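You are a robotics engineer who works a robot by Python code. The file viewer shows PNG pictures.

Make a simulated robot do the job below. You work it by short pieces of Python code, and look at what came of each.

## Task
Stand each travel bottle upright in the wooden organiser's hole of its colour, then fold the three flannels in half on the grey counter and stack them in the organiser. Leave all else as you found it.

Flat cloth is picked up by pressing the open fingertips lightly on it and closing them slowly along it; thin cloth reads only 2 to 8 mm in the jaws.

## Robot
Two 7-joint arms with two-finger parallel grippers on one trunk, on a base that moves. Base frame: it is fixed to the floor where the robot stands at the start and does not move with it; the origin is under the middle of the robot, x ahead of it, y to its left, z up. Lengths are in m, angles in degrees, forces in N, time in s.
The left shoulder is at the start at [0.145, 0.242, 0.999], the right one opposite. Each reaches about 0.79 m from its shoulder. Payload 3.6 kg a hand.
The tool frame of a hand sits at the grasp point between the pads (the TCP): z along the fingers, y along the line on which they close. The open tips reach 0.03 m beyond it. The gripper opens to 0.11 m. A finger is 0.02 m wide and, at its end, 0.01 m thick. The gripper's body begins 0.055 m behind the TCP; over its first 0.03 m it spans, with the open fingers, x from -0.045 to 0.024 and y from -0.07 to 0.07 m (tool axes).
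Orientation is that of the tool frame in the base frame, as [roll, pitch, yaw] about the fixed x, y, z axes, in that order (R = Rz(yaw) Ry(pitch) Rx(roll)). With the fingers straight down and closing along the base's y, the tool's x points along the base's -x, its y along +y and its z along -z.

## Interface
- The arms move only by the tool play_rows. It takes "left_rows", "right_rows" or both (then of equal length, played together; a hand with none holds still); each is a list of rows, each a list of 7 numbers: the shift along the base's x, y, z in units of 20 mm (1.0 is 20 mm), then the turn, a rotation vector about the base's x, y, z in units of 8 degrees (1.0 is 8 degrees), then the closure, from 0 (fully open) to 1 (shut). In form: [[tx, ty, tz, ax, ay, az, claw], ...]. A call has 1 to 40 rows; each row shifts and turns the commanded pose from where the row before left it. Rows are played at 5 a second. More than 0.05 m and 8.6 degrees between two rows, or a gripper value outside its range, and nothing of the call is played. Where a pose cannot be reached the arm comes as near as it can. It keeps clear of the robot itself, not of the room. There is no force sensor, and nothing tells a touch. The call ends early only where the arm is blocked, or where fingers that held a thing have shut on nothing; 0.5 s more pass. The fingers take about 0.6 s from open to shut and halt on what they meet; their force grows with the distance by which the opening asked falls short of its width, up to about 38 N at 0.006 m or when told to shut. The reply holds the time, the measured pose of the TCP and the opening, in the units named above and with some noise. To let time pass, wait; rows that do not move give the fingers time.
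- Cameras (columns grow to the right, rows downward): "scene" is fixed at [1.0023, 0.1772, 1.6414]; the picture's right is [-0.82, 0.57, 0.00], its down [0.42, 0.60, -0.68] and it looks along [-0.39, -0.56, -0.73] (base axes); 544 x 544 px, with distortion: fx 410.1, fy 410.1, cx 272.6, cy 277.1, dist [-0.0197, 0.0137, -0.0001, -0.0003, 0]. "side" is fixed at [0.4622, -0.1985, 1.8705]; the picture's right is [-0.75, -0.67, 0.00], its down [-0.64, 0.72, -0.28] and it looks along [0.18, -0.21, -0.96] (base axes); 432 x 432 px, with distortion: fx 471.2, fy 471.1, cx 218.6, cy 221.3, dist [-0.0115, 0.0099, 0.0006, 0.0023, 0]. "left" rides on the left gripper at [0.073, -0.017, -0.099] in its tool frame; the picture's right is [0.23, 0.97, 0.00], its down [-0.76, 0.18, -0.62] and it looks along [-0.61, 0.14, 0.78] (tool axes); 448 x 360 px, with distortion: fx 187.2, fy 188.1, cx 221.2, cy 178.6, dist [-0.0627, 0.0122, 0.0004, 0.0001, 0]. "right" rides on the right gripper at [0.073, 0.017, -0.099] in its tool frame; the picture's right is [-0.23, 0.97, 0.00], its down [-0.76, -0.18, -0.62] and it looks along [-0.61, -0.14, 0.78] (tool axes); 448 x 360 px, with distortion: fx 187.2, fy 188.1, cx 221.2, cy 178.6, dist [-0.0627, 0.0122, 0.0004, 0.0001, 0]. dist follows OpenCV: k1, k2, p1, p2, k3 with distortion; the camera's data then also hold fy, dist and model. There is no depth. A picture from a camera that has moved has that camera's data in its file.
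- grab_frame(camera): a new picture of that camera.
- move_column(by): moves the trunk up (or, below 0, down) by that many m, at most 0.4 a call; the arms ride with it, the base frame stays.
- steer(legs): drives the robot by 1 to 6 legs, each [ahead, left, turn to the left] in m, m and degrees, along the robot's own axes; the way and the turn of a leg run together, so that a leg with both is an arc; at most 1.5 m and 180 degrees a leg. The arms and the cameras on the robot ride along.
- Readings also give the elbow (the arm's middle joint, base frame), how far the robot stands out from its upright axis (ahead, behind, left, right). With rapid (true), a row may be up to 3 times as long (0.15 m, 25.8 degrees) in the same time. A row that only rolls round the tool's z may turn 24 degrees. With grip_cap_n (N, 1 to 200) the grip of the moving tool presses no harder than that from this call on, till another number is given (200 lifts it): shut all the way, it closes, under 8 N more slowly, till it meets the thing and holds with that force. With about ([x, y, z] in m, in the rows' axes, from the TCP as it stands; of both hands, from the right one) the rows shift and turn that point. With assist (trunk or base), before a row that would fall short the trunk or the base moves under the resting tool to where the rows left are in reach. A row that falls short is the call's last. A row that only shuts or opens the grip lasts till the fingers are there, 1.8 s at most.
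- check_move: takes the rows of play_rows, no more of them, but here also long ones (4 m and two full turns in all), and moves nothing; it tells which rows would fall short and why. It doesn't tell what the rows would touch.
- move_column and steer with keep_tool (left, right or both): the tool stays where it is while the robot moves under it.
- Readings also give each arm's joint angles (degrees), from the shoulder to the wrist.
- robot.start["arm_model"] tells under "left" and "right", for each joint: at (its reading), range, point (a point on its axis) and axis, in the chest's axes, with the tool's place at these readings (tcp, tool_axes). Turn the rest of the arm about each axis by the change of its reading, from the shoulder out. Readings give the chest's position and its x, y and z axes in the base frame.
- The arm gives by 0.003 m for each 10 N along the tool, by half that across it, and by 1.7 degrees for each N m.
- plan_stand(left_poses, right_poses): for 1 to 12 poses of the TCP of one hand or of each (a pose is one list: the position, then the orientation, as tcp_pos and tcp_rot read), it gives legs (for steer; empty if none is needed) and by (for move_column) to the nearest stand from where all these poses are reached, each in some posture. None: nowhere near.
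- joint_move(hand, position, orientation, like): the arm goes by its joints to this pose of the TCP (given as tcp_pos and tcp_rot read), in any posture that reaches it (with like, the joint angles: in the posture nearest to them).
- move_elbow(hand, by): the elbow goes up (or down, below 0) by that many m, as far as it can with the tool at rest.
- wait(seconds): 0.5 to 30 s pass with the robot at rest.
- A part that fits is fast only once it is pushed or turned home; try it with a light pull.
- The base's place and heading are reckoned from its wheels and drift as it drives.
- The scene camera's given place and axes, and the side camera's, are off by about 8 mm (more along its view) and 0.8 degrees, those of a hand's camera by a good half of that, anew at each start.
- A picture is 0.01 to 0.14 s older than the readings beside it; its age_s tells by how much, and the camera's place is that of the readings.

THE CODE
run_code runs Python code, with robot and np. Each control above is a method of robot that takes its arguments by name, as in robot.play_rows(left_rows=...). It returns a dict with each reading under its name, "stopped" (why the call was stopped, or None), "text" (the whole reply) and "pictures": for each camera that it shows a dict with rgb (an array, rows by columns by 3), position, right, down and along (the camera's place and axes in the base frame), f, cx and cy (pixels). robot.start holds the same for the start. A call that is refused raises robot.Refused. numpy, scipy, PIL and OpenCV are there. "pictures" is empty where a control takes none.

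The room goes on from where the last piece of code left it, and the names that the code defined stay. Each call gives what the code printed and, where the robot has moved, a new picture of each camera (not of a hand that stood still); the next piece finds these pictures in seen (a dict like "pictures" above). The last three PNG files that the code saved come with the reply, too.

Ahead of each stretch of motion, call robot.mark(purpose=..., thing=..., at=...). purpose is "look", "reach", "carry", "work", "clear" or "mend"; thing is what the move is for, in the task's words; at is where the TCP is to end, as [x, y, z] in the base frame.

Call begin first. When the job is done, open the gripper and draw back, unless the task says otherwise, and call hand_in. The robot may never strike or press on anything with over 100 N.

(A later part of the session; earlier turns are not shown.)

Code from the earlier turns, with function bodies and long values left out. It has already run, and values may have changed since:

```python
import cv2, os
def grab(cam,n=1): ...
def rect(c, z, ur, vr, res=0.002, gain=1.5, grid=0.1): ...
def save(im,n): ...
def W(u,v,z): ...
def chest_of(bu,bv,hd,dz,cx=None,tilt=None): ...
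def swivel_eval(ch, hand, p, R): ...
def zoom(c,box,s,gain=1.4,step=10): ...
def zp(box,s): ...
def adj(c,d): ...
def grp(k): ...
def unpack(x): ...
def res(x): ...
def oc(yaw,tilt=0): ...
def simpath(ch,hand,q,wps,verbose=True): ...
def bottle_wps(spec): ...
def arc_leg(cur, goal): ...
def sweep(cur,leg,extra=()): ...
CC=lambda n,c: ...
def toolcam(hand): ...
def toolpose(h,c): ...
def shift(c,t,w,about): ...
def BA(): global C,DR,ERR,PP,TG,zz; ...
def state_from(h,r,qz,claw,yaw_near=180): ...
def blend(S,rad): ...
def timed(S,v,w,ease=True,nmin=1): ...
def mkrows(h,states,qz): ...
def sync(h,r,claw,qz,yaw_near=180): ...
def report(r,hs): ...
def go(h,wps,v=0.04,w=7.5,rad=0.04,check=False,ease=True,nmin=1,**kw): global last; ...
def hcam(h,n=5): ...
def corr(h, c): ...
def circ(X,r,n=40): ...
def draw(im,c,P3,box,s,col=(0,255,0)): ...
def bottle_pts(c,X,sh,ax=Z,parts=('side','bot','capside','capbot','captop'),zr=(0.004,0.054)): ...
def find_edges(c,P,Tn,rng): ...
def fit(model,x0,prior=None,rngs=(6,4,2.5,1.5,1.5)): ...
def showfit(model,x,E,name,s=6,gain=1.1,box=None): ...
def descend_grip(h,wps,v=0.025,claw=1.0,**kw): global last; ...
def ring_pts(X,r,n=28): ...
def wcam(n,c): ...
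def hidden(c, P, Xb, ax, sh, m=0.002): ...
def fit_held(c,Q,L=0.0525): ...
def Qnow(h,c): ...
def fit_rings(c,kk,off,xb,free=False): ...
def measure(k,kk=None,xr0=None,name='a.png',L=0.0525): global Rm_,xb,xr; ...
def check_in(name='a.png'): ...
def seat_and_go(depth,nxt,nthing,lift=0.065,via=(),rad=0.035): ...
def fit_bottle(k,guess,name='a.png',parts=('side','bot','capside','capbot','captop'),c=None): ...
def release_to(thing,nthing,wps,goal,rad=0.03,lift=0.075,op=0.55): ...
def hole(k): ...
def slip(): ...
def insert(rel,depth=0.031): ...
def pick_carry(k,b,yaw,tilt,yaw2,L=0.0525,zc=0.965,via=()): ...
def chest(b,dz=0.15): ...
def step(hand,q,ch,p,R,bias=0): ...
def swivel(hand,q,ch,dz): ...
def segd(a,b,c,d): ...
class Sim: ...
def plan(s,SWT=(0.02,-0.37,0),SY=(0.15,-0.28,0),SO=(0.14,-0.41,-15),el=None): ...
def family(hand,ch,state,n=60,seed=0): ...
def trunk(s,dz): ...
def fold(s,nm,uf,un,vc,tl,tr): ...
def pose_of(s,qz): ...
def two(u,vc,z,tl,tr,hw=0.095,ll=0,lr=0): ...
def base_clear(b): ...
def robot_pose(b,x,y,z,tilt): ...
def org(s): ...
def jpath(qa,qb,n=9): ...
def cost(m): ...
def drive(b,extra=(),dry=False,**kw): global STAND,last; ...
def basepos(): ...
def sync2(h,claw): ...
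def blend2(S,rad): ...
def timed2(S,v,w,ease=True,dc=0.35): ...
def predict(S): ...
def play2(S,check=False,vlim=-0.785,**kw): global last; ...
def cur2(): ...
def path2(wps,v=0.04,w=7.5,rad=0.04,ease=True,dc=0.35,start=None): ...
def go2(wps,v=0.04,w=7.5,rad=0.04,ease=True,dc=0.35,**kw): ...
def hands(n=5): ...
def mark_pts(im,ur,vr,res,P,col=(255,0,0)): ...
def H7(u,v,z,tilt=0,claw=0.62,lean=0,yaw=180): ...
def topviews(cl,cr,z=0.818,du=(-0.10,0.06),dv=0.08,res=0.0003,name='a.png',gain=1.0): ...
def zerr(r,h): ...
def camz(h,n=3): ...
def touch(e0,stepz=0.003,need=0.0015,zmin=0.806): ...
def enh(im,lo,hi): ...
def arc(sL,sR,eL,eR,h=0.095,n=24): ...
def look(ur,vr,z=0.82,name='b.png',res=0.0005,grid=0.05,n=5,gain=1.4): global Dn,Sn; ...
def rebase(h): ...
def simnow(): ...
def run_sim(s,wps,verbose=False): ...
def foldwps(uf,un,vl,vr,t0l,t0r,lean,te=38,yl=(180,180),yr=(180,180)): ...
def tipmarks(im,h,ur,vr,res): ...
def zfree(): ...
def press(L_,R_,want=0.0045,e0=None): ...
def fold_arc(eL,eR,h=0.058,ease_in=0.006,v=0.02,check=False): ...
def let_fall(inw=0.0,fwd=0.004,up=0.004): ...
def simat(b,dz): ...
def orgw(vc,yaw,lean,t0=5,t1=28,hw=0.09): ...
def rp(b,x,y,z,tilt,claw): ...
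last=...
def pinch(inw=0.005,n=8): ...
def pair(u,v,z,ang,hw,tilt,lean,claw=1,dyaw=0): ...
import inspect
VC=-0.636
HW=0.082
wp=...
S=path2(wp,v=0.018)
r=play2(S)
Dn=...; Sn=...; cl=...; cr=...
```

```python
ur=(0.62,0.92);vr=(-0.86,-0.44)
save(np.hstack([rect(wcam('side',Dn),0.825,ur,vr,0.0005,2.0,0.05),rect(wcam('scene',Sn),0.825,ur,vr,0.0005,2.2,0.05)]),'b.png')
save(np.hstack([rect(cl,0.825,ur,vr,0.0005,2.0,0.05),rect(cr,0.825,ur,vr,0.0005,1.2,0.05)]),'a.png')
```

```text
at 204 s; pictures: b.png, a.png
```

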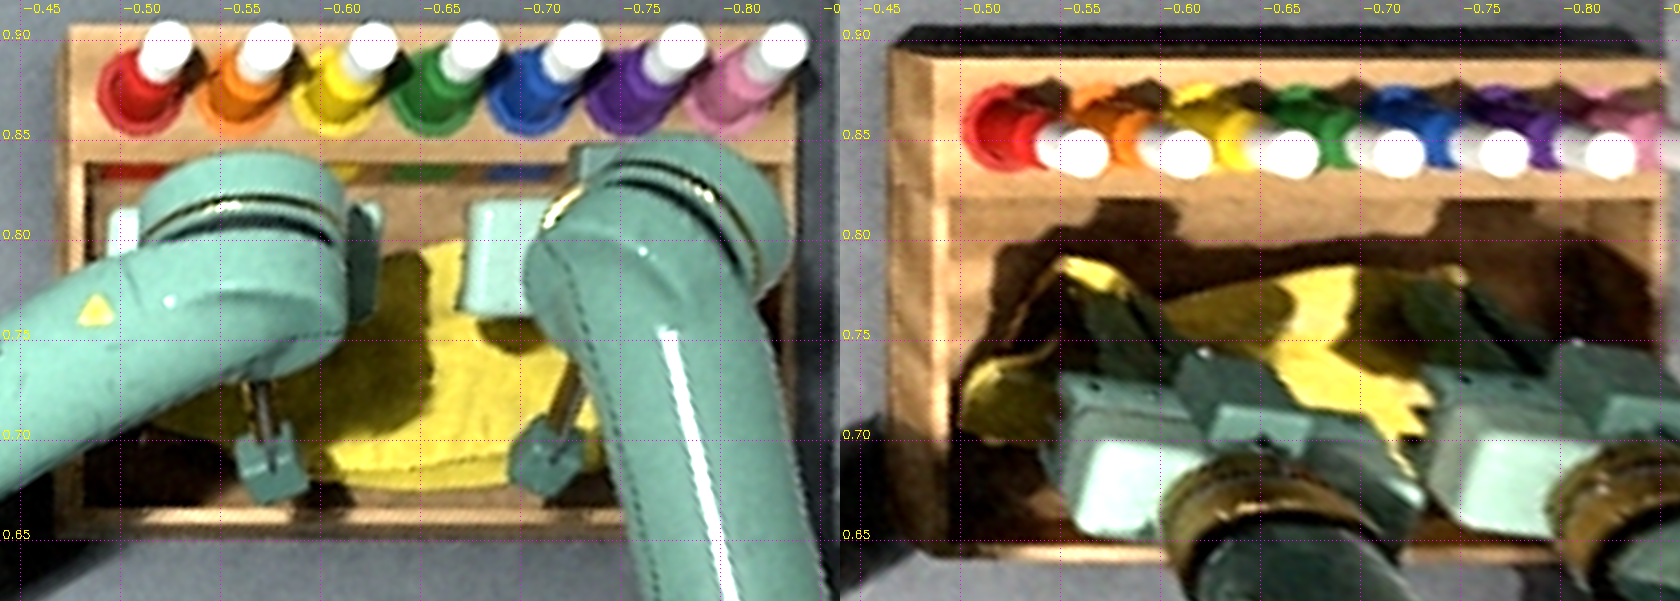

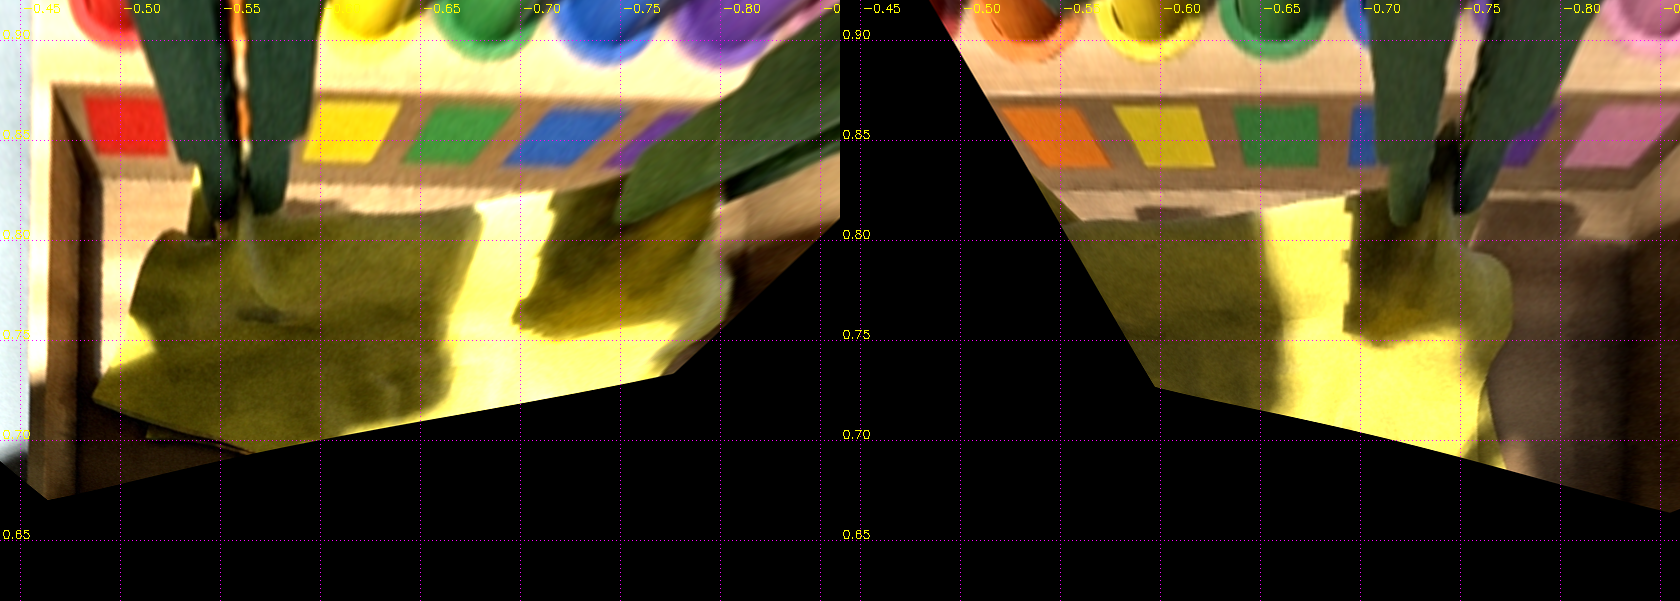

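```python
VC=-0.645
wp=[pair(0.795,VC+0.003,0.855,0,HW,24,13,dyaw=-4),pair(0.803,VC,0.841,0,HW,26,12,dyaw=-4)]
r=go2(wp,v=0.014,rad=0.01)
if r and not r['stopped']:
    robot.mark(purpose='clear',thing='yellow flannel',at=list(W(0.74,VC,0.96)))
    a=cur2(); b=np.r_[pair(0.803,VC,0.845,0,HW+0.004,26,12,claw=0.6,dyaw=-4)]
    S1=np.array([a+(b-a)*f for f in (0.25,0.5,0.75,1,1)])
    S2=path2([pair(0.797,VC,0.875,0,HW+0.004,24,13,claw=0.59,dyaw=-4),pair(0.75,VC,0.94,0,HW+0.006,12,14,claw=0.59,dyaw=-4)],v=0.025,rad=0.015,start=b)
    r=play2(np.vstack([S1,S2]))
    Dn=grab('side',2); Sn=grab('scene',2)
    save(np.hstack([rect(wcam('side',Dn),0.825,ur,vr,0.0005,2.0,0.05),rect(wcam('scene',Sn),0.825,ur,vr,0.0005,2.2,0.05)]),'b.png')
    cl,cr=hands(2)
    save(np.hstack([rect(cl,0.825,ur,vr,0.0005,1.6,0.05),rect(cr,0.825,ur,vr,0.0005,1.2,0.05)]),'a.png')
```

```text
left state [  0.803  -0.563   0.841 176.     26.      1.     12.   ] err mm [-1.6  0.8  1.4] deg [ 0.  -0.3  0.1] open 0.0036 elbow [ 0.52 -0.29  1.05] q [ 91. -13. -70.  27.  70. -75.  78.]
right state [  0.803  -0.727   0.841 176.     26.      1.     12.   ] err mm [-0.8  1.4  3.2] deg [-0.1  0.1 -0.2] open 0.0075 elbow [ 0.42 -0.68  1.06] q [ 93.   8. -78.  32.  79. -75.  33.]
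t 205.5 stopped None chest z 1.1087
left state [  0.75   -0.557   0.94  176.     12.      0.59   14.   ] err mm [ 0.   0.4 -0.5] deg [-0.   0.2  0. ] open 0.044 elbow [ 0.54 -0.27  1.09] q [  97.   -9.  -58.   39.   90. -104.   89.]
right state [  0.75   -0.733   0.94  176.     12.      0.59   14.   ] err mm [0.4 0.4 0.2] deg [-0.1 -0.1  0. ] open 0.0442 elbow [ 0.42 -0.7   1.11] q [ 103.   10.  -76.   37.   97. -108.   45.]
t 208.6 stopped None chest z 1.1082
at 209 s; pictures: scene, right, left, side, b.png, a.png
```

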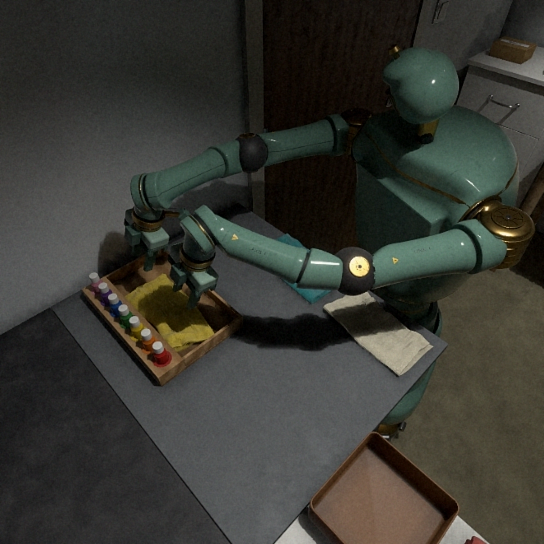

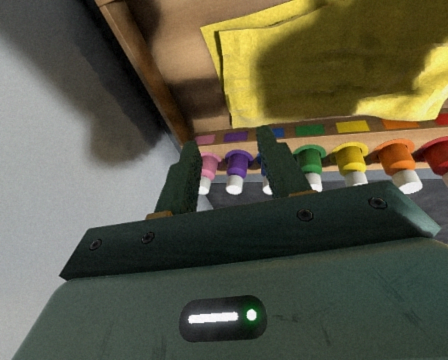

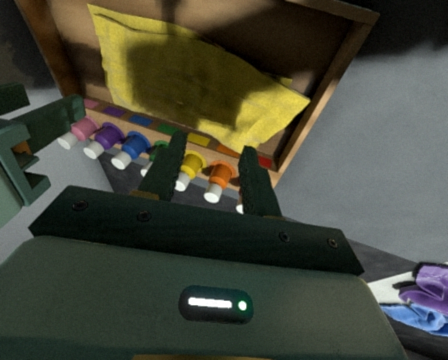

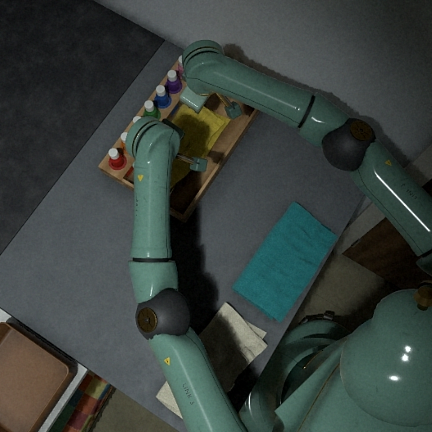

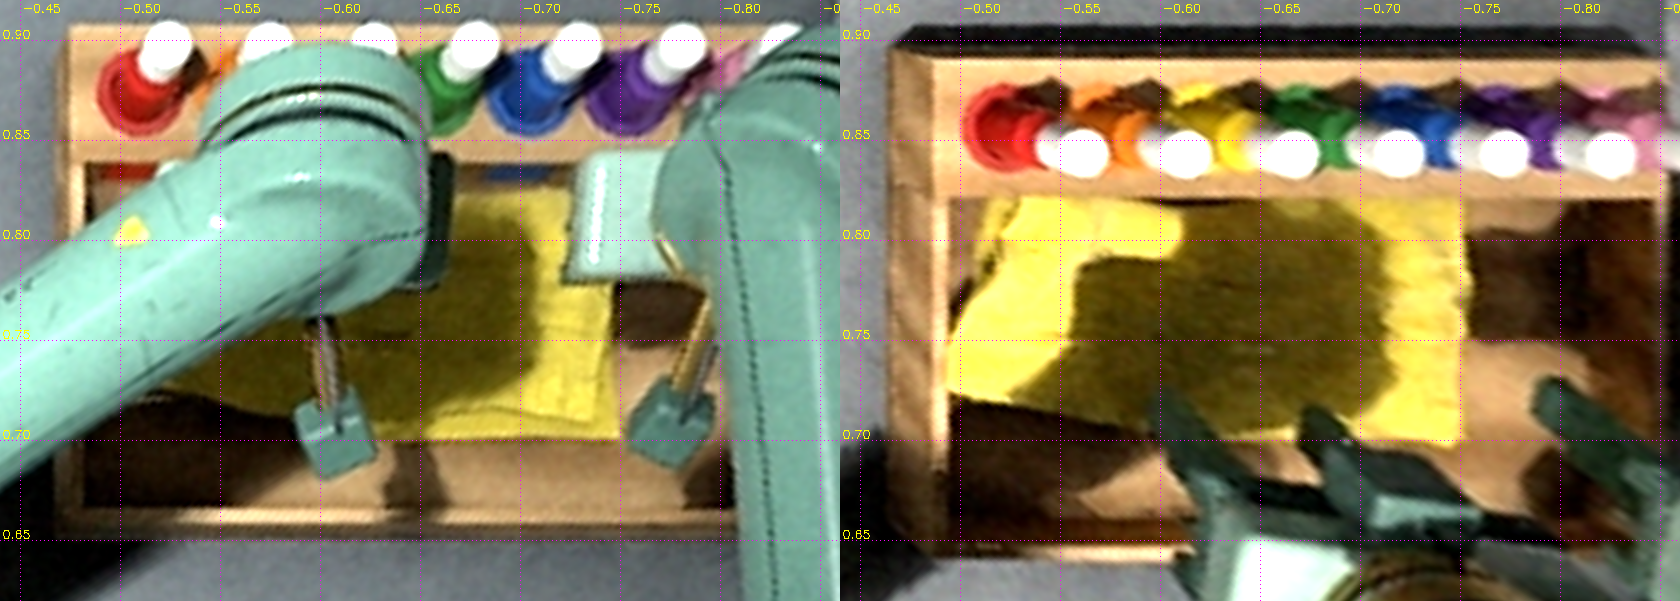

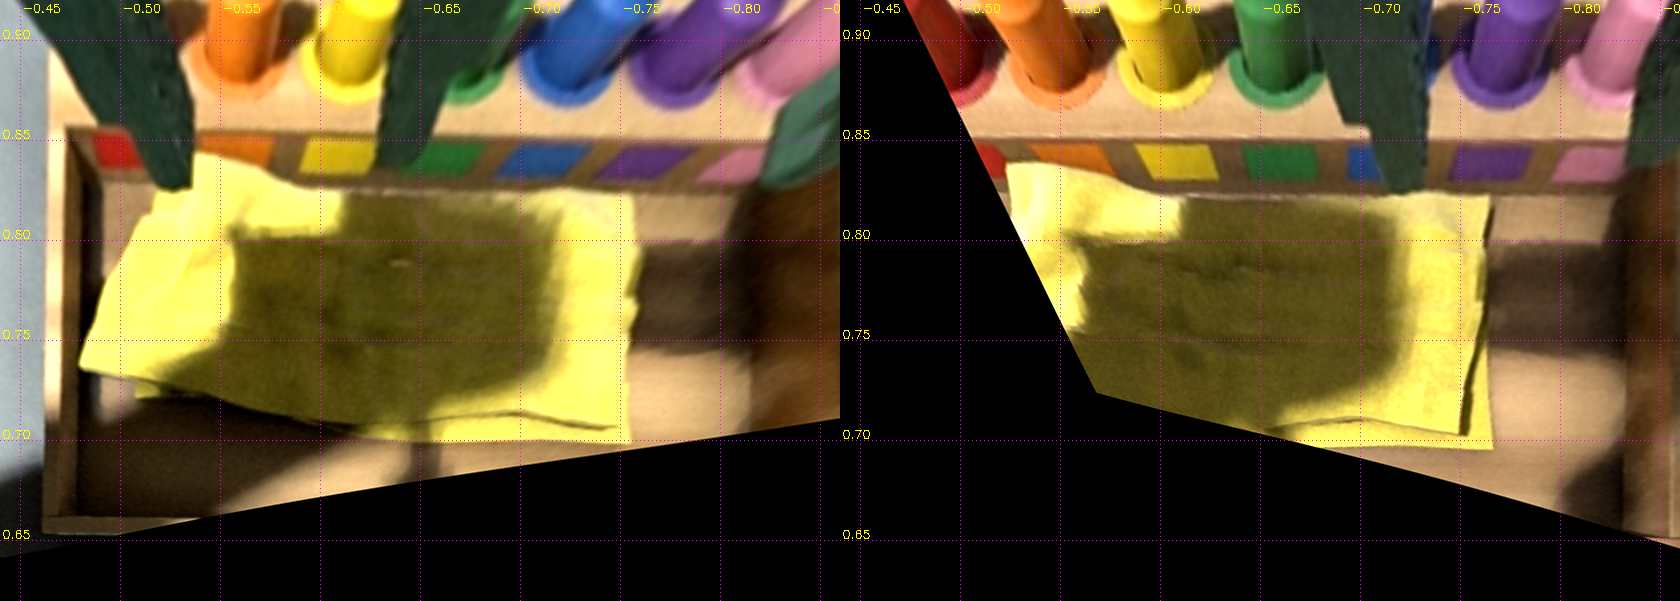

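```python
cl,cr=hands(5)
Sn=grab('scene',5); Dn=grab('side',5)
save(np.hstack([zoom(cl,(150,0,390,190),4,1.6),zoom(Sn,(120,255,247,382),6,2.0)[:760]]),'a.png')
ur2=(0.28,0.56);vr2=(-0.72,-0.05)
save(np.vstack([rect(wcam('side',Dn),0.819,ur2,vr2,0.0005,1.5,0.05),rect(wcam('scene',Sn),0.819,ur2,vr2,0.0005,1.5,0.05)]),'b.png')
```

```text
at 209 s; pictures: a.png, b.png
```

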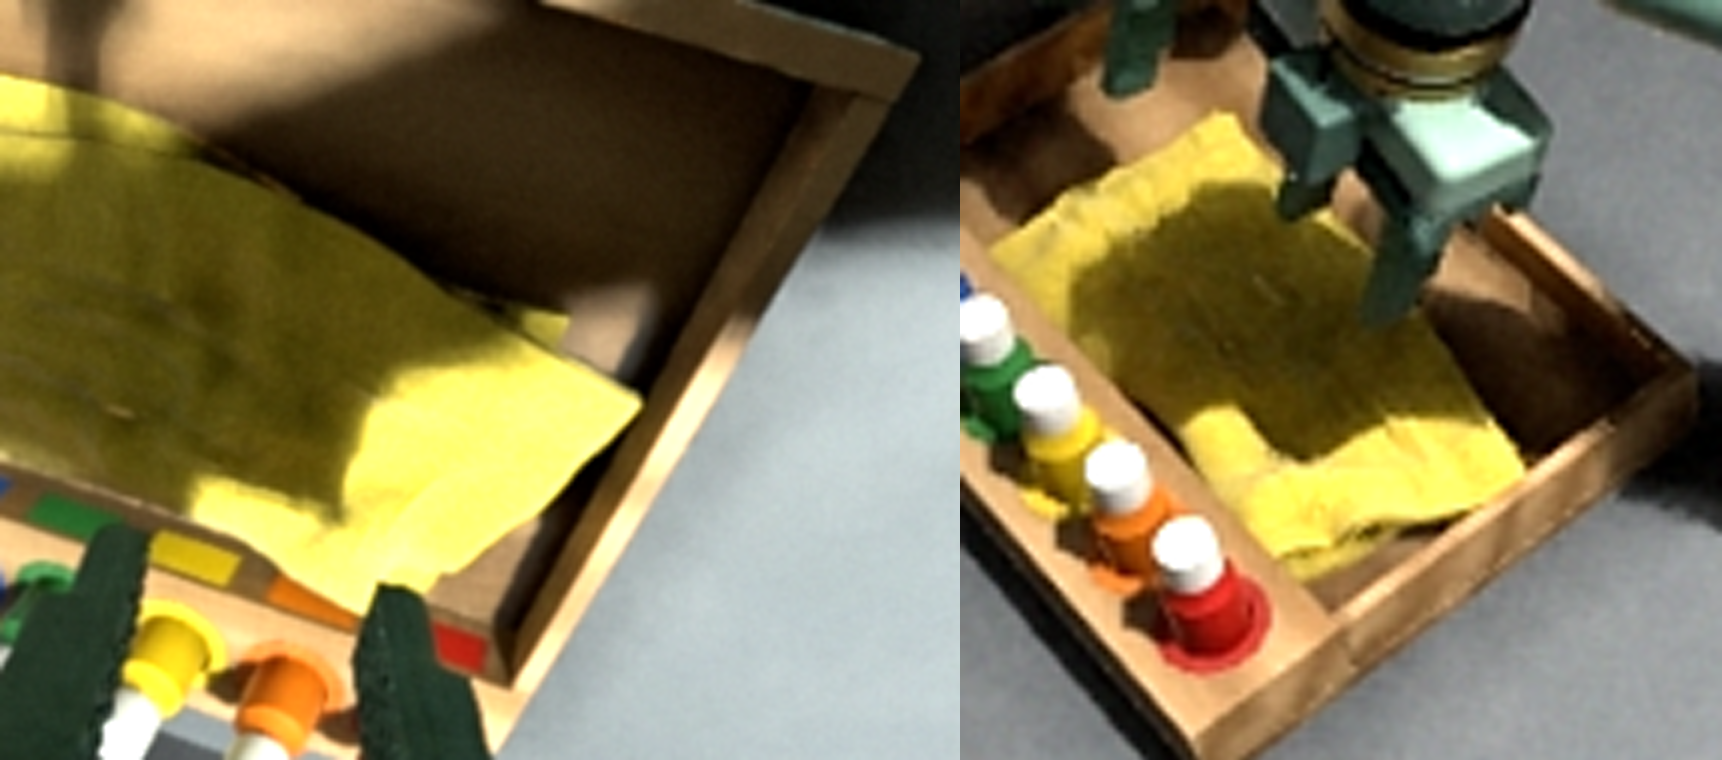

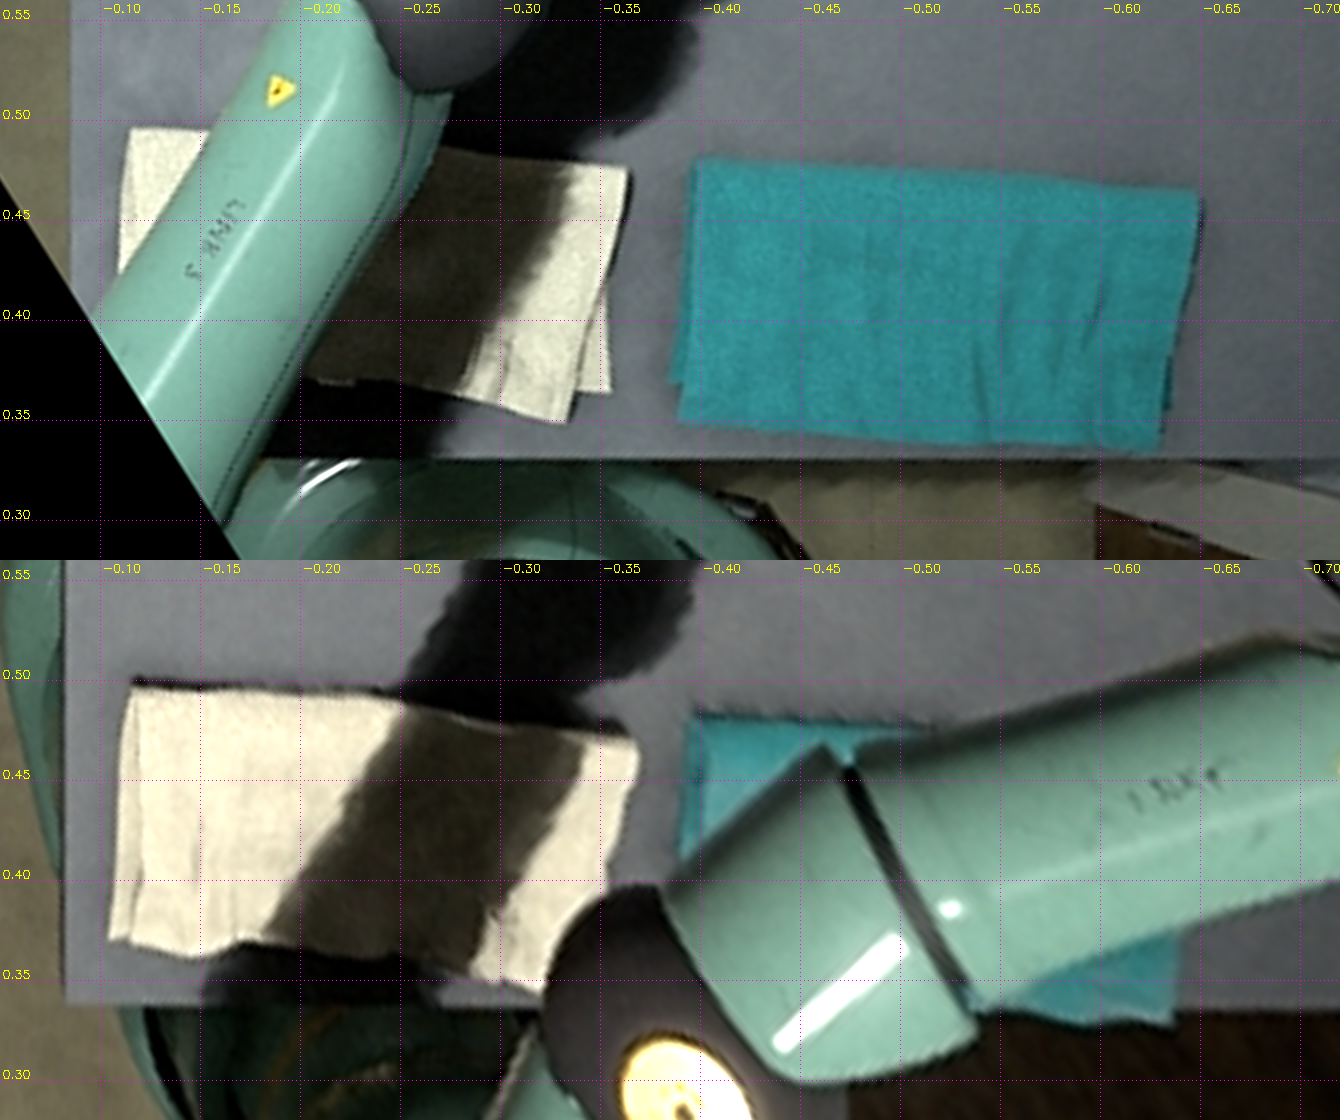

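```python
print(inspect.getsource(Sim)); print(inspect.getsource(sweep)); print(basepos())
import copy
def tealpose(z,tilt,lean,claw=0.59): return (H7(0.473,-0.428,z,tilt,claw,lean,176.6),H7(0.461,-0.636,z,tilt,claw,lean,176.6))
res=[]
for bu in (0.0,0.03,0.06):
  for bv in (-0.28,-0.25,-0.22):
    for hd in (-16.7,-23):
      for tilt,lean in ((-12,0),(0,0),(-12,8)):
        s=simnow(); s.drive((bu,bv,hd))
        em,vm,mm,zm=run_sim(s,[tealpose(0.90,tilt,lean+4),tealpose(0.825,tilt,lean),tealpose(0.97,tilt,lean+8)])
        res.append((bu,bv,hd,tilt,lean,round(em,4),round(vm,3),round(mm,1),round(zm,3)))
for x in res: print(x)
```

```text
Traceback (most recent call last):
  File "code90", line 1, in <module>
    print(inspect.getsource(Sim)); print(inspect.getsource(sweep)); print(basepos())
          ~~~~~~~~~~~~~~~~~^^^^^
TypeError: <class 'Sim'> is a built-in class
at 209 s; pictures: none, as the robot has not moved
```

```python
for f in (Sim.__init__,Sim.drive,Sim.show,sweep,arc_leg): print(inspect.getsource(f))
print(basepos())
def tealpose(z,tilt,lean,claw=0.59): return (H7(0.473,-0.428,z,tilt,claw,lean,176.6),H7(0.461,-0.636,z,tilt,claw,lean,176.6))
res=[]
for bu in (0.0,0.04):
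  for bv in (-0.28,-0.25,-0.22):
    for hd in (-16.7,-23):
      for tilt,lean in ((-12,0),(0,0),(-12,8)):
        s=simnow(); s.drive((bu,bv,hd))
        em,vm,mm,zm=run_sim(s,[tealpose(0.90,tilt,lean+4),tealpose(0.825,tilt,lean),tealpose(0.97,tilt,lean+8)])
        res.append((bu,bv,hd,tilt,lean,float(round(em,4)),float(round(vm,3)),float(round(mm,1)),float(round(zm,3))))
for x in res: print(x)
```

```text
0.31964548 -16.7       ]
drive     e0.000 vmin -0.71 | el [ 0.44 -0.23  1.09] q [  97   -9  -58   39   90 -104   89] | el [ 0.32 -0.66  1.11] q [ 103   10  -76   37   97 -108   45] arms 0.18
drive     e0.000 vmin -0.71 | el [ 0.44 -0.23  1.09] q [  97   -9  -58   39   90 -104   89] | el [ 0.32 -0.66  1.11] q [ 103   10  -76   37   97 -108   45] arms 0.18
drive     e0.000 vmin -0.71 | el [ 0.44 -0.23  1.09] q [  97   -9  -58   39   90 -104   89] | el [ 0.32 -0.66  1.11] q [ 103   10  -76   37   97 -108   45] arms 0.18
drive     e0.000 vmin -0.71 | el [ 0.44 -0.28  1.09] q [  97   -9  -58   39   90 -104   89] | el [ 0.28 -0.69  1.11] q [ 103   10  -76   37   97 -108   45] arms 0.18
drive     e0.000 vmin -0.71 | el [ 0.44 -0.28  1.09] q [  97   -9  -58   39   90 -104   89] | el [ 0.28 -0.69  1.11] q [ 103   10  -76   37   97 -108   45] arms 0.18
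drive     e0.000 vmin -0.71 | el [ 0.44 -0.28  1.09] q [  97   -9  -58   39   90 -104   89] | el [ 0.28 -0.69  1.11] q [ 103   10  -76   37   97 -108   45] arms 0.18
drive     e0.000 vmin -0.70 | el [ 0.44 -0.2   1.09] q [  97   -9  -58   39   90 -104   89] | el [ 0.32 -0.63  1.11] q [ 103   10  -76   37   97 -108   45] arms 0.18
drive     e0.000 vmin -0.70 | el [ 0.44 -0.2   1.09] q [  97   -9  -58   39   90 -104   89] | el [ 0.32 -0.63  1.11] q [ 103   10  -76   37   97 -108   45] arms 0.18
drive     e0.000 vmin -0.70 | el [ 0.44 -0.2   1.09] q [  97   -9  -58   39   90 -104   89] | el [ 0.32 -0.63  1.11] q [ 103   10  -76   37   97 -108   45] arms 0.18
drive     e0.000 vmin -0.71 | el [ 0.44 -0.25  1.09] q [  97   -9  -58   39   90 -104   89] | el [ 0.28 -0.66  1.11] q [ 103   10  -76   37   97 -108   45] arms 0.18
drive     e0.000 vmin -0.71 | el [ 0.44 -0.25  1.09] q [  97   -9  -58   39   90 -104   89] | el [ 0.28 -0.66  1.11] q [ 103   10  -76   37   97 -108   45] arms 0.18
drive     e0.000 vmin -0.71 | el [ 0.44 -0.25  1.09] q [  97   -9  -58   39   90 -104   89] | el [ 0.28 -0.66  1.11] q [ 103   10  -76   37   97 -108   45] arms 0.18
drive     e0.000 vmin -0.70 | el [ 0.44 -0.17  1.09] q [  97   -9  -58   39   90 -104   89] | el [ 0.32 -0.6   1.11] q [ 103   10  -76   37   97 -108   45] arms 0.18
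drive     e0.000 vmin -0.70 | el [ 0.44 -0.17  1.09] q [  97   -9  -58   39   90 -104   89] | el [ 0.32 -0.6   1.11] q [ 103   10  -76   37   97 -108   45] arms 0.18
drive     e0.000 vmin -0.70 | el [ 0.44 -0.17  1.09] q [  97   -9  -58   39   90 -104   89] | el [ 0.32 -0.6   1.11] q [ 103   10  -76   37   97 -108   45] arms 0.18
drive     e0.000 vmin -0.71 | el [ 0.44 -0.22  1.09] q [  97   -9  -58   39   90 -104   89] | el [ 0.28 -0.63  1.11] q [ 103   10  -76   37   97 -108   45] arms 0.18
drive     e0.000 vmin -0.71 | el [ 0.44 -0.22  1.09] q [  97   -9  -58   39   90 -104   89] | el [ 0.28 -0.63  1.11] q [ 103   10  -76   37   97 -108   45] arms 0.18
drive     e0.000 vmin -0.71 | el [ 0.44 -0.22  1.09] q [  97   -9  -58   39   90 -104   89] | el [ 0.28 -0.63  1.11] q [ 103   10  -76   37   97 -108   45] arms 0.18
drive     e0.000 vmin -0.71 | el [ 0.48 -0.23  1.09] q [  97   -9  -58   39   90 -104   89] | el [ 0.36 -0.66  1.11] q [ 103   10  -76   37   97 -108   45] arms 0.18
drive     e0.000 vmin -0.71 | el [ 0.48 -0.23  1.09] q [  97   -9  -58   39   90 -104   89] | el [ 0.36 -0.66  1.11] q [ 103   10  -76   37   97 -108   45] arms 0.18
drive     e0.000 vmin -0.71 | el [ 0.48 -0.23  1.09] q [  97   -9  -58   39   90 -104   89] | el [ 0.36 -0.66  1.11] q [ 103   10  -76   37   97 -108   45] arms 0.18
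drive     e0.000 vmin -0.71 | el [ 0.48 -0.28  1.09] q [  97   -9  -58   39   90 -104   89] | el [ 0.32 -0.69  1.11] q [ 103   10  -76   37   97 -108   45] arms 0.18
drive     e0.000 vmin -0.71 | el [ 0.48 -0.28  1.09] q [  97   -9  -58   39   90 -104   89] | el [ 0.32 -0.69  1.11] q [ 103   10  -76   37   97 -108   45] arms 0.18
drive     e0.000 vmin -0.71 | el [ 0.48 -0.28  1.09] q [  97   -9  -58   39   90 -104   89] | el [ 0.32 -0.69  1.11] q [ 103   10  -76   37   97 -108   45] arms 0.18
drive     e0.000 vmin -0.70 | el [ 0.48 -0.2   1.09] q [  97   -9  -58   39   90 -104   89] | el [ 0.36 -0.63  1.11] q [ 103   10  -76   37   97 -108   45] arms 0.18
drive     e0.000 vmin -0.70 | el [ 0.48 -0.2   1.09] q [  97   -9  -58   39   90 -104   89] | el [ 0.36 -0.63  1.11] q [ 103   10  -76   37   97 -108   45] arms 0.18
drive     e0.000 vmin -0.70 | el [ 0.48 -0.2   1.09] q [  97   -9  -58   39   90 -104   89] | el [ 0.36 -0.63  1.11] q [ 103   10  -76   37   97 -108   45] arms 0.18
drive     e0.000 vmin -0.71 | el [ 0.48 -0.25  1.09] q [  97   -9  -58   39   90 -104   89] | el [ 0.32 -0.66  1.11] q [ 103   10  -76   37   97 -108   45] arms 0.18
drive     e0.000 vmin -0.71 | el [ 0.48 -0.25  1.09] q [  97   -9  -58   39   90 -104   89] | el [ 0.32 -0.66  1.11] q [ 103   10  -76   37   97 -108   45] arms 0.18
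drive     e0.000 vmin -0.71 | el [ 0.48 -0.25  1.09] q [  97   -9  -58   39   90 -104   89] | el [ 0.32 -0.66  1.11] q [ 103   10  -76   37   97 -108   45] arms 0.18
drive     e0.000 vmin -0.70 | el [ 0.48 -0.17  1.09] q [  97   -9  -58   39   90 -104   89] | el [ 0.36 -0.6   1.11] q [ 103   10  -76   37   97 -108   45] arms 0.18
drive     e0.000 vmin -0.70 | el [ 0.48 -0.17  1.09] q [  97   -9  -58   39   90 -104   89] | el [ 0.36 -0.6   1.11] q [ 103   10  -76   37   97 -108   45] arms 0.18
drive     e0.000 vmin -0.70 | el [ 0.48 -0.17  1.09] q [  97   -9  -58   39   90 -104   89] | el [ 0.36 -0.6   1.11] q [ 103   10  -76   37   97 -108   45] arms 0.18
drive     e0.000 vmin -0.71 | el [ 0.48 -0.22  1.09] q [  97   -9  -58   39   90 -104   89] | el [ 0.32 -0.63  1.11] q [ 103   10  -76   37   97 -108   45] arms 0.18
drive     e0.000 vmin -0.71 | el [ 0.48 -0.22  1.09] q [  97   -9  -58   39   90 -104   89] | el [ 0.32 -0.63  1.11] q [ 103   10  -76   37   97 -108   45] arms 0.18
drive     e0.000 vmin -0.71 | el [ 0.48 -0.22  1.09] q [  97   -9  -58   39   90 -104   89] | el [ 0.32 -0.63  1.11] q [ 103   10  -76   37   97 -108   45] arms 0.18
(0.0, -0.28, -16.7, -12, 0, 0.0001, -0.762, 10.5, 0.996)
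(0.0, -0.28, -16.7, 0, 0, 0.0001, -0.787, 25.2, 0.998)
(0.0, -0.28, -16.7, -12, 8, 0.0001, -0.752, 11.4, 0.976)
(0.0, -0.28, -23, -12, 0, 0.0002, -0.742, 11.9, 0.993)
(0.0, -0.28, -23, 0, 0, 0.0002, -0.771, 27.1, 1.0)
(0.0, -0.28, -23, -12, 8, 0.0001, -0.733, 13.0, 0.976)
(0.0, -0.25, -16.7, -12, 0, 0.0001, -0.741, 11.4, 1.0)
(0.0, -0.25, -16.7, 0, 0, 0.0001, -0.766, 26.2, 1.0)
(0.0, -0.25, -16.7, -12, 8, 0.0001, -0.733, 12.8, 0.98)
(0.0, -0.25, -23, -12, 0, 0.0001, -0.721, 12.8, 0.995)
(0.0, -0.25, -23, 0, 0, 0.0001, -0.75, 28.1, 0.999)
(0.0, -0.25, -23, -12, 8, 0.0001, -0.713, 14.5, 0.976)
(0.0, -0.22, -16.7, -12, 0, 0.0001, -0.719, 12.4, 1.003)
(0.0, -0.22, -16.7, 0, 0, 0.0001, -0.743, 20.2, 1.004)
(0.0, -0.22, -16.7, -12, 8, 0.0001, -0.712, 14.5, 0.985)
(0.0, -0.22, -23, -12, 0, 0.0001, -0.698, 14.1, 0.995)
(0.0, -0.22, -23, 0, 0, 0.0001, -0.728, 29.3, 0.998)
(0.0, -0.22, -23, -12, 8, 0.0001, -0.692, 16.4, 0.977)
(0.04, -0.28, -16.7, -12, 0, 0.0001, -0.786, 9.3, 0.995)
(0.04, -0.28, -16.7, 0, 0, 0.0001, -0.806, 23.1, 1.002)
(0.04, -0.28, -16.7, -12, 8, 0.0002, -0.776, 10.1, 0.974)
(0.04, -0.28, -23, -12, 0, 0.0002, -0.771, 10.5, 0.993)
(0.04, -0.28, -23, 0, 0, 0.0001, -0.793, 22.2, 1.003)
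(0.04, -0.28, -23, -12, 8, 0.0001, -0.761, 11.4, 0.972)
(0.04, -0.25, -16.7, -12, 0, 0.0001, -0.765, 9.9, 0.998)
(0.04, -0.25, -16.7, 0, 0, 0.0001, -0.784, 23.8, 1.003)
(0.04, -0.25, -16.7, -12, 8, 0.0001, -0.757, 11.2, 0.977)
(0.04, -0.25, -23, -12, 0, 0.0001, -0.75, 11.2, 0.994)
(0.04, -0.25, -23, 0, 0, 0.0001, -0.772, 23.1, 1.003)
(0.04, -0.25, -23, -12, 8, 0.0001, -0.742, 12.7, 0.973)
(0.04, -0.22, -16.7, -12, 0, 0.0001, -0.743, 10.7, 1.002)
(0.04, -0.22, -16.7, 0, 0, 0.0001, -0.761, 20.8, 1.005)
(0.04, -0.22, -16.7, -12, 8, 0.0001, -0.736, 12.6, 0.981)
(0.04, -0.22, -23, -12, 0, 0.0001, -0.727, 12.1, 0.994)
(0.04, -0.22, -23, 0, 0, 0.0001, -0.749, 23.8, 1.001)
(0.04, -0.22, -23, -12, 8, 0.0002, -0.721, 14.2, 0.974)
at 209 s; pictures: none, as the robot has not moved
```

```python
ST=(0.0,-0.265,-16.7)
drive(ST,dry=True)
for tilt in (-4,-8):
    s=simnow(); s.drive(ST)
    print(run_sim(s,[tealpose(0.87,tilt,2),tealpose(0.825,tilt,0),tealpose(0.97,tilt,8)],True))
```

```text
leg [-0.112  0.024  0.   ]
{'bin': 0.117, 'pedal': 0.118, 'leg': 0.042, 'wall': 0.222} min v of extras [np.float64(-0.695)] end [ 0.042 -0.262]
drive     e0.000 vmin -0.71 | el [ 0.44 -0.22  1.09] q [  97   -9  -58   39   90 -104   89] | el [ 0.32 -0.64  1.11] q [ 103   10  -76   37   97 -108   45] arms 0.18
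          e0.000 vmin -0.77 | el [ 0.46 -0.14  1.02] q [  87    7  -71   86  123 -130  135] | el [ 0.22 -0.77  1.07] q [  95   40  -80   92  127 -123   81] arms 0.21
          e0.000 vmin -0.77 | el [ 0.45 -0.15  1.  ] q [  82    6  -72   83  116 -127  131] | el [ 0.22 -0.77  1.04] q [  88   40  -78   91  120 -117   76] arms 0.21
          e0.000 vmin -0.77 | el [ 0.48 -0.13  1.09] q [  99   10  -68   88  134 -128  137] | el [ 0.23 -0.76  1.14] q [ 112   37  -87   91  143 -134   91] arms 0.21
(np.float64(6.975783361901537e-05), np.float64(-0.7694484478616584), np.float64(20.94908351915643), np.float64(0.9981922487585847))
drive     e0.000 vmin -0.71 | el [ 0.44 -0.22  1.09] q [  97   -9  -58   39   90 -104   89] | el [ 0.32 -0.64  1.11] q [ 103   10  -76   37   97 -108   45] arms 0.18
          e0.000 vmin -0.76 | el [ 0.46 -0.14  1.02] q [  87    6  -70   82  126 -131  133] | el [ 0.23 -0.76  1.07] q [  95   37  -81   88  132 -127   82] arms 0.21
          e0.000 vmin -0.76 | el [ 0.45 -0.15  1.  ] q [  82    5  -71   79  119 -128  129] | el [ 0.23 -0.76  1.04] q [  89   37  -78   86  124 -121   76] arms 0.21
          e0.000 vmin -0.76 | el [ 0.47 -0.13  1.09] q [  99   10  -68   85  138 -129  135] | el [ 0.24 -0.75  1.15] q [ 113   35  -89   87  148 -137   91] arms 0.21
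(np.float64(9.099270781690955e-05), np.float64(-0.7613681949018983), np.float64(16.043325602062026), np.float64(0.9979478270656574))
at 209 s; pictures: none, as the robot has not moved
```

```python
robot.mark(purpose='reach',thing='teal flannel',at=list(W(0.467,-0.53,0.855)))
r=drive(ST)
for h in('left','right'): sync2(h,0.59)
print(cur2().round(3))
def tealpose(z,tilt,lean,claw=0.59): return (H7(0.474,-0.428,z,tilt,claw,lean,176.6),H7(0.461,-0.636,z,tilt,claw,lean,176.6))
L,R=tealpose(0.858,-5,0)
L1,R1=tealpose(0.885,-5,2); L1[0]+=0.015; R1[0]+=0.015
r=go2([(L1,R1),(L,R)],v=0.03,rad=0.03)
if r:
    cl,cr=hands(4); topviews(cl,cr,z=0.821,gain=1.3)
    save(np.hstack([zoom(cl,(120,20,330,200),4,1.4),zoom(cr,(120,20,330,200),4,1.4)]),'b.png')
```

```text
leg [-0.112  0.024  0.   ]
{'bin': 0.117, 'pedal': 0.118, 'leg': 0.042, 'wall': 0.222} min v of extras [np.float64(-0.695)] end [ 0.042 -0.262]
base [  0.002  -0.262 -17.   ] stopped None t 210.3
left [ 0.644 -0.494  0.968] [-165.7, 12.5, -171.7] 0.044 elbow [ 0.44 -0.22  1.09]
right [ 0.645 -0.67   0.968] [-165.6, 12.6, -171.6] 0.0442 elbow [ 0.32 -0.64  1.11]
[  0.65   -0.501   0.939 176.062  11.906   0.59   13.988   0.651  -0.677   0.939 176.114  12.021   0.59   14.079]
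left state [  0.474  -0.428   0.858 176.6    -5.      0.59    0.   ] err mm [-0.3  0.2  0. ] deg [-0.   0.2  0. ] open 0.044 elbow [ 0.46 -0.15  1.03] q [  87.    6.  -73.   82.  123. -128.  132.]
right state [  0.461  -0.636   0.858 176.6    -5.      0.59    0.   ] err mm [-0.   0.7  0.6] deg [ 0.2  0.  -0.1] open 0.0442 elbow [ 0.22 -0.77  1.06] q [  93.   39.  -80.   90.  126. -121.   78.]
t 212.6 stopped None chest z 1.1083
at 213 s; pictures: scene, right, left, side, a.png, b.png
```

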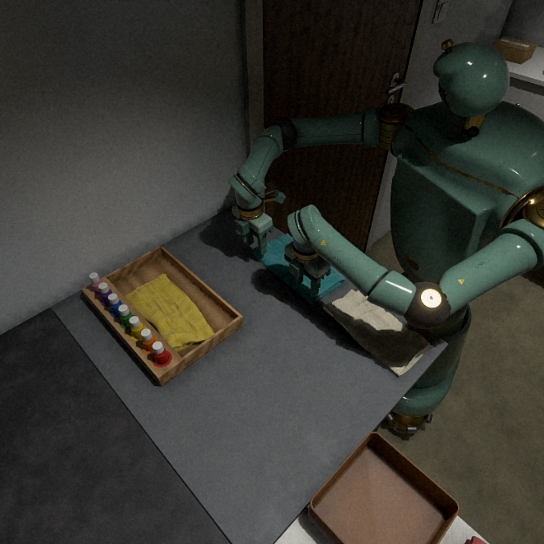

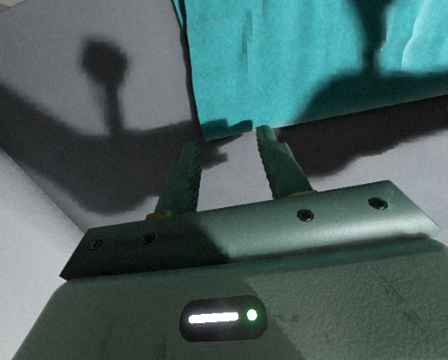

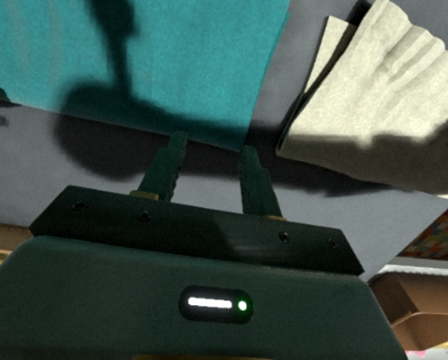

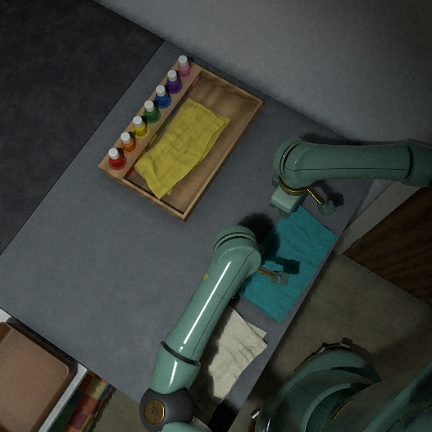

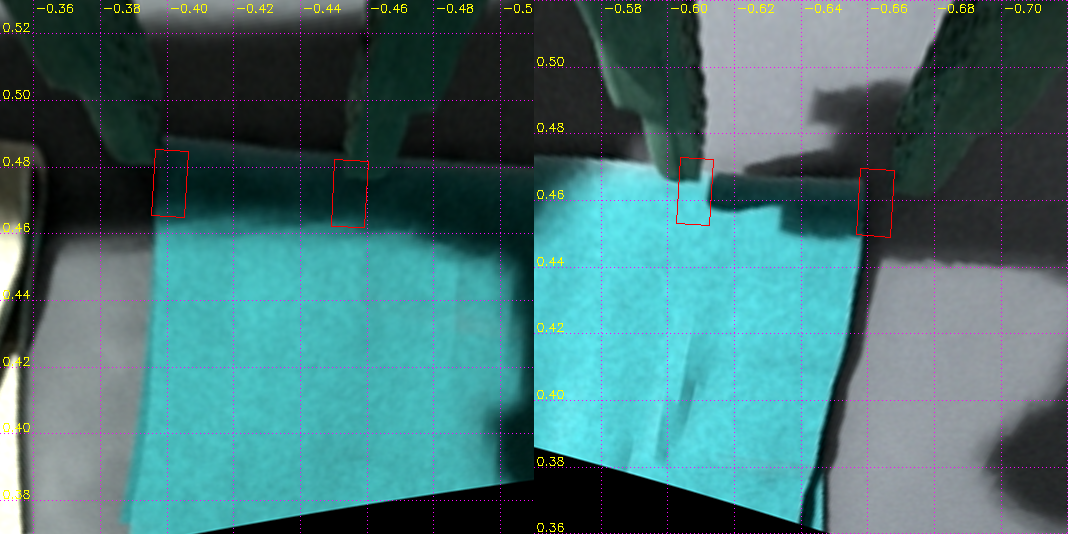

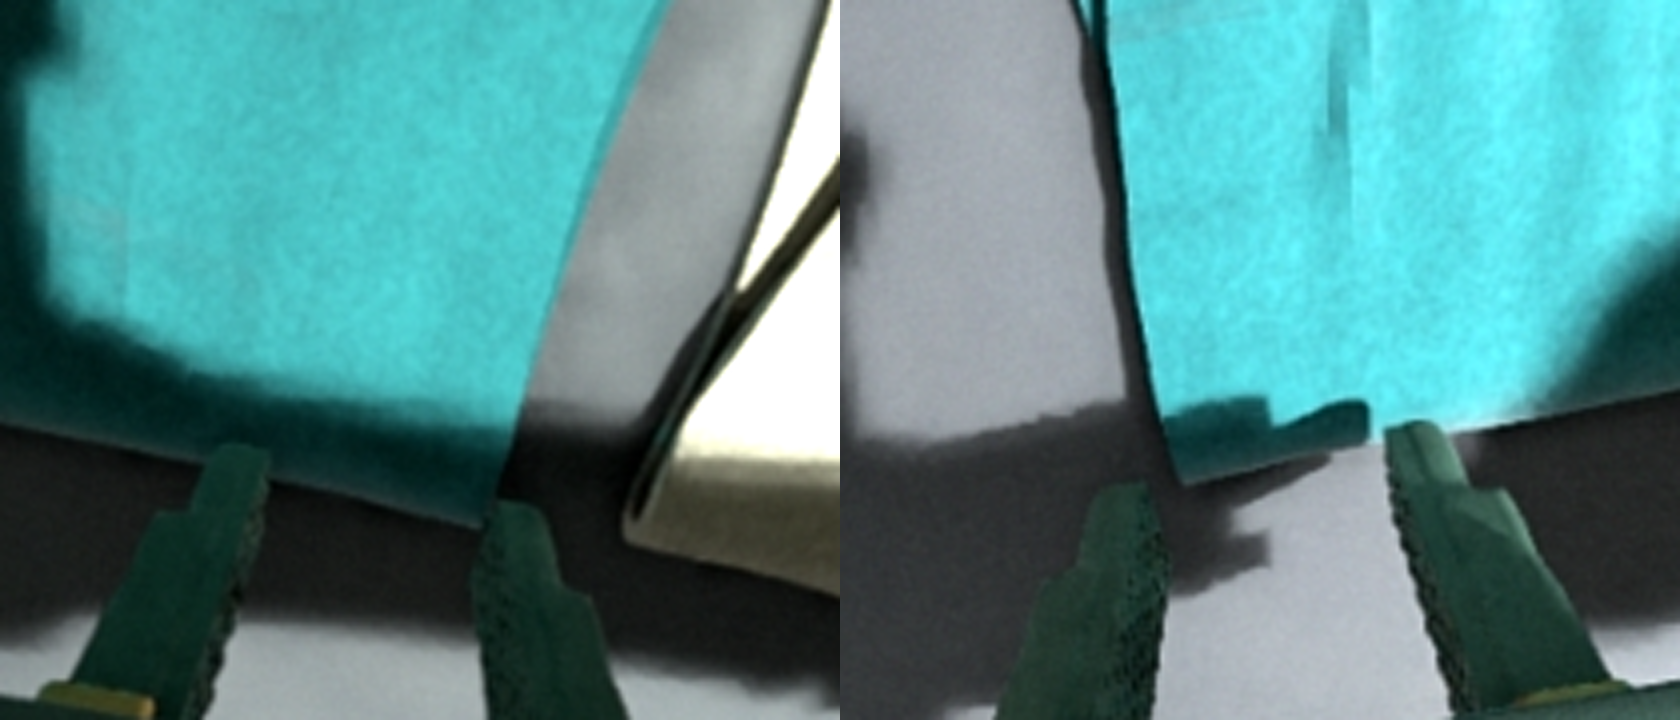

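```python
L=H7(0.477,-0.429,0.8255,-5,0.59,0,176.6); R=H7(0.460,-0.629,0.8255,-5,0.59,0,176.6)
robot.mark(purpose='reach',thing='teal flannel',at=list(W(0.468,-0.53,0.855)))
press(L,R,want=0.0042)
cl,cr=hands(2); save(np.hstack([zoom(cl,(150,70,300,220),4,1.8),zoom(cr,(150,70,300,220),4,1.5)]),'b.png')
```

```text
left state [  0.477   -0.429    0.8255 176.6     -5.       0.59     0.    ] err mm [-1.5  0.4  2.2] deg [-0.1  0.4 -0.1] open 0.044 elbow [ 0.45 -0.15  1.  ] q [  82.    5.  -72.   80.  117. -127.  129.]
right state [  0.46    -0.629    0.8255 176.6     -5.       0.59     0.    ] err mm [-0.9  0.3  2. ] deg [ 0.1  0.  -0.1] open 0.0442 elbow [ 0.22 -0.76  1.04] q [  89.   38.  -80.   89.  121. -117.   76.]
t 213.6 stopped None chest z 1.1088
give mm {'left': 2.0, 'right': 1.2}
left state [  0.477   -0.429    0.8233 176.6     -5.       0.59     0.    ] err mm [-1.6  0.3  3.6] deg [-0.2  0.4 -0.1] open 0.044 elbow [ 0.45 -0.15  1.  ] q [  82.    5.  -72.   80.  117. -127.  128.]
right state [  0.46    -0.629    0.8225 176.6     -5.       0.59     0.    ] err mm [-0.8  0.3  3.7] deg [ 0.2  0.  -0. ] open 0.0442 elbow [ 0.22 -0.76  1.04] q [  89.   38.  -79.   89.  121. -117.   76.]
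t 214.1 stopped None chest z 1.1089
give mm {'left': 3.5, 'right': 2.8}
left state [  0.477   -0.429    0.8233 176.6     -5.       0.59     0.    ] err mm [-1.6  0.3  3.7] deg [-0.2  0.4 -0.1] open 0.044 elbow [ 0.45 -0.15  1.  ] q [  82.    5.  -72.   80.  117. -127.  128.]
right state [  0.46    -0.629    0.8211 176.6     -5.       0.59     0.    ] err mm [-0.8  0.3  4.6] deg [ 0.2  0.  -0. ] open 0.0441 elbow [ 0.22 -0.76  1.04] q [  89.   38.  -79.   89.  121. -117.   76.]
t 214.7 stopped None chest z 1.1087
give mm {'left': 3.7, 'right': 3.8}
contact z {'left': 0.8269, 'right': 0.8249}
at 215 s; pictures: scene, right, left, side, b.png
```

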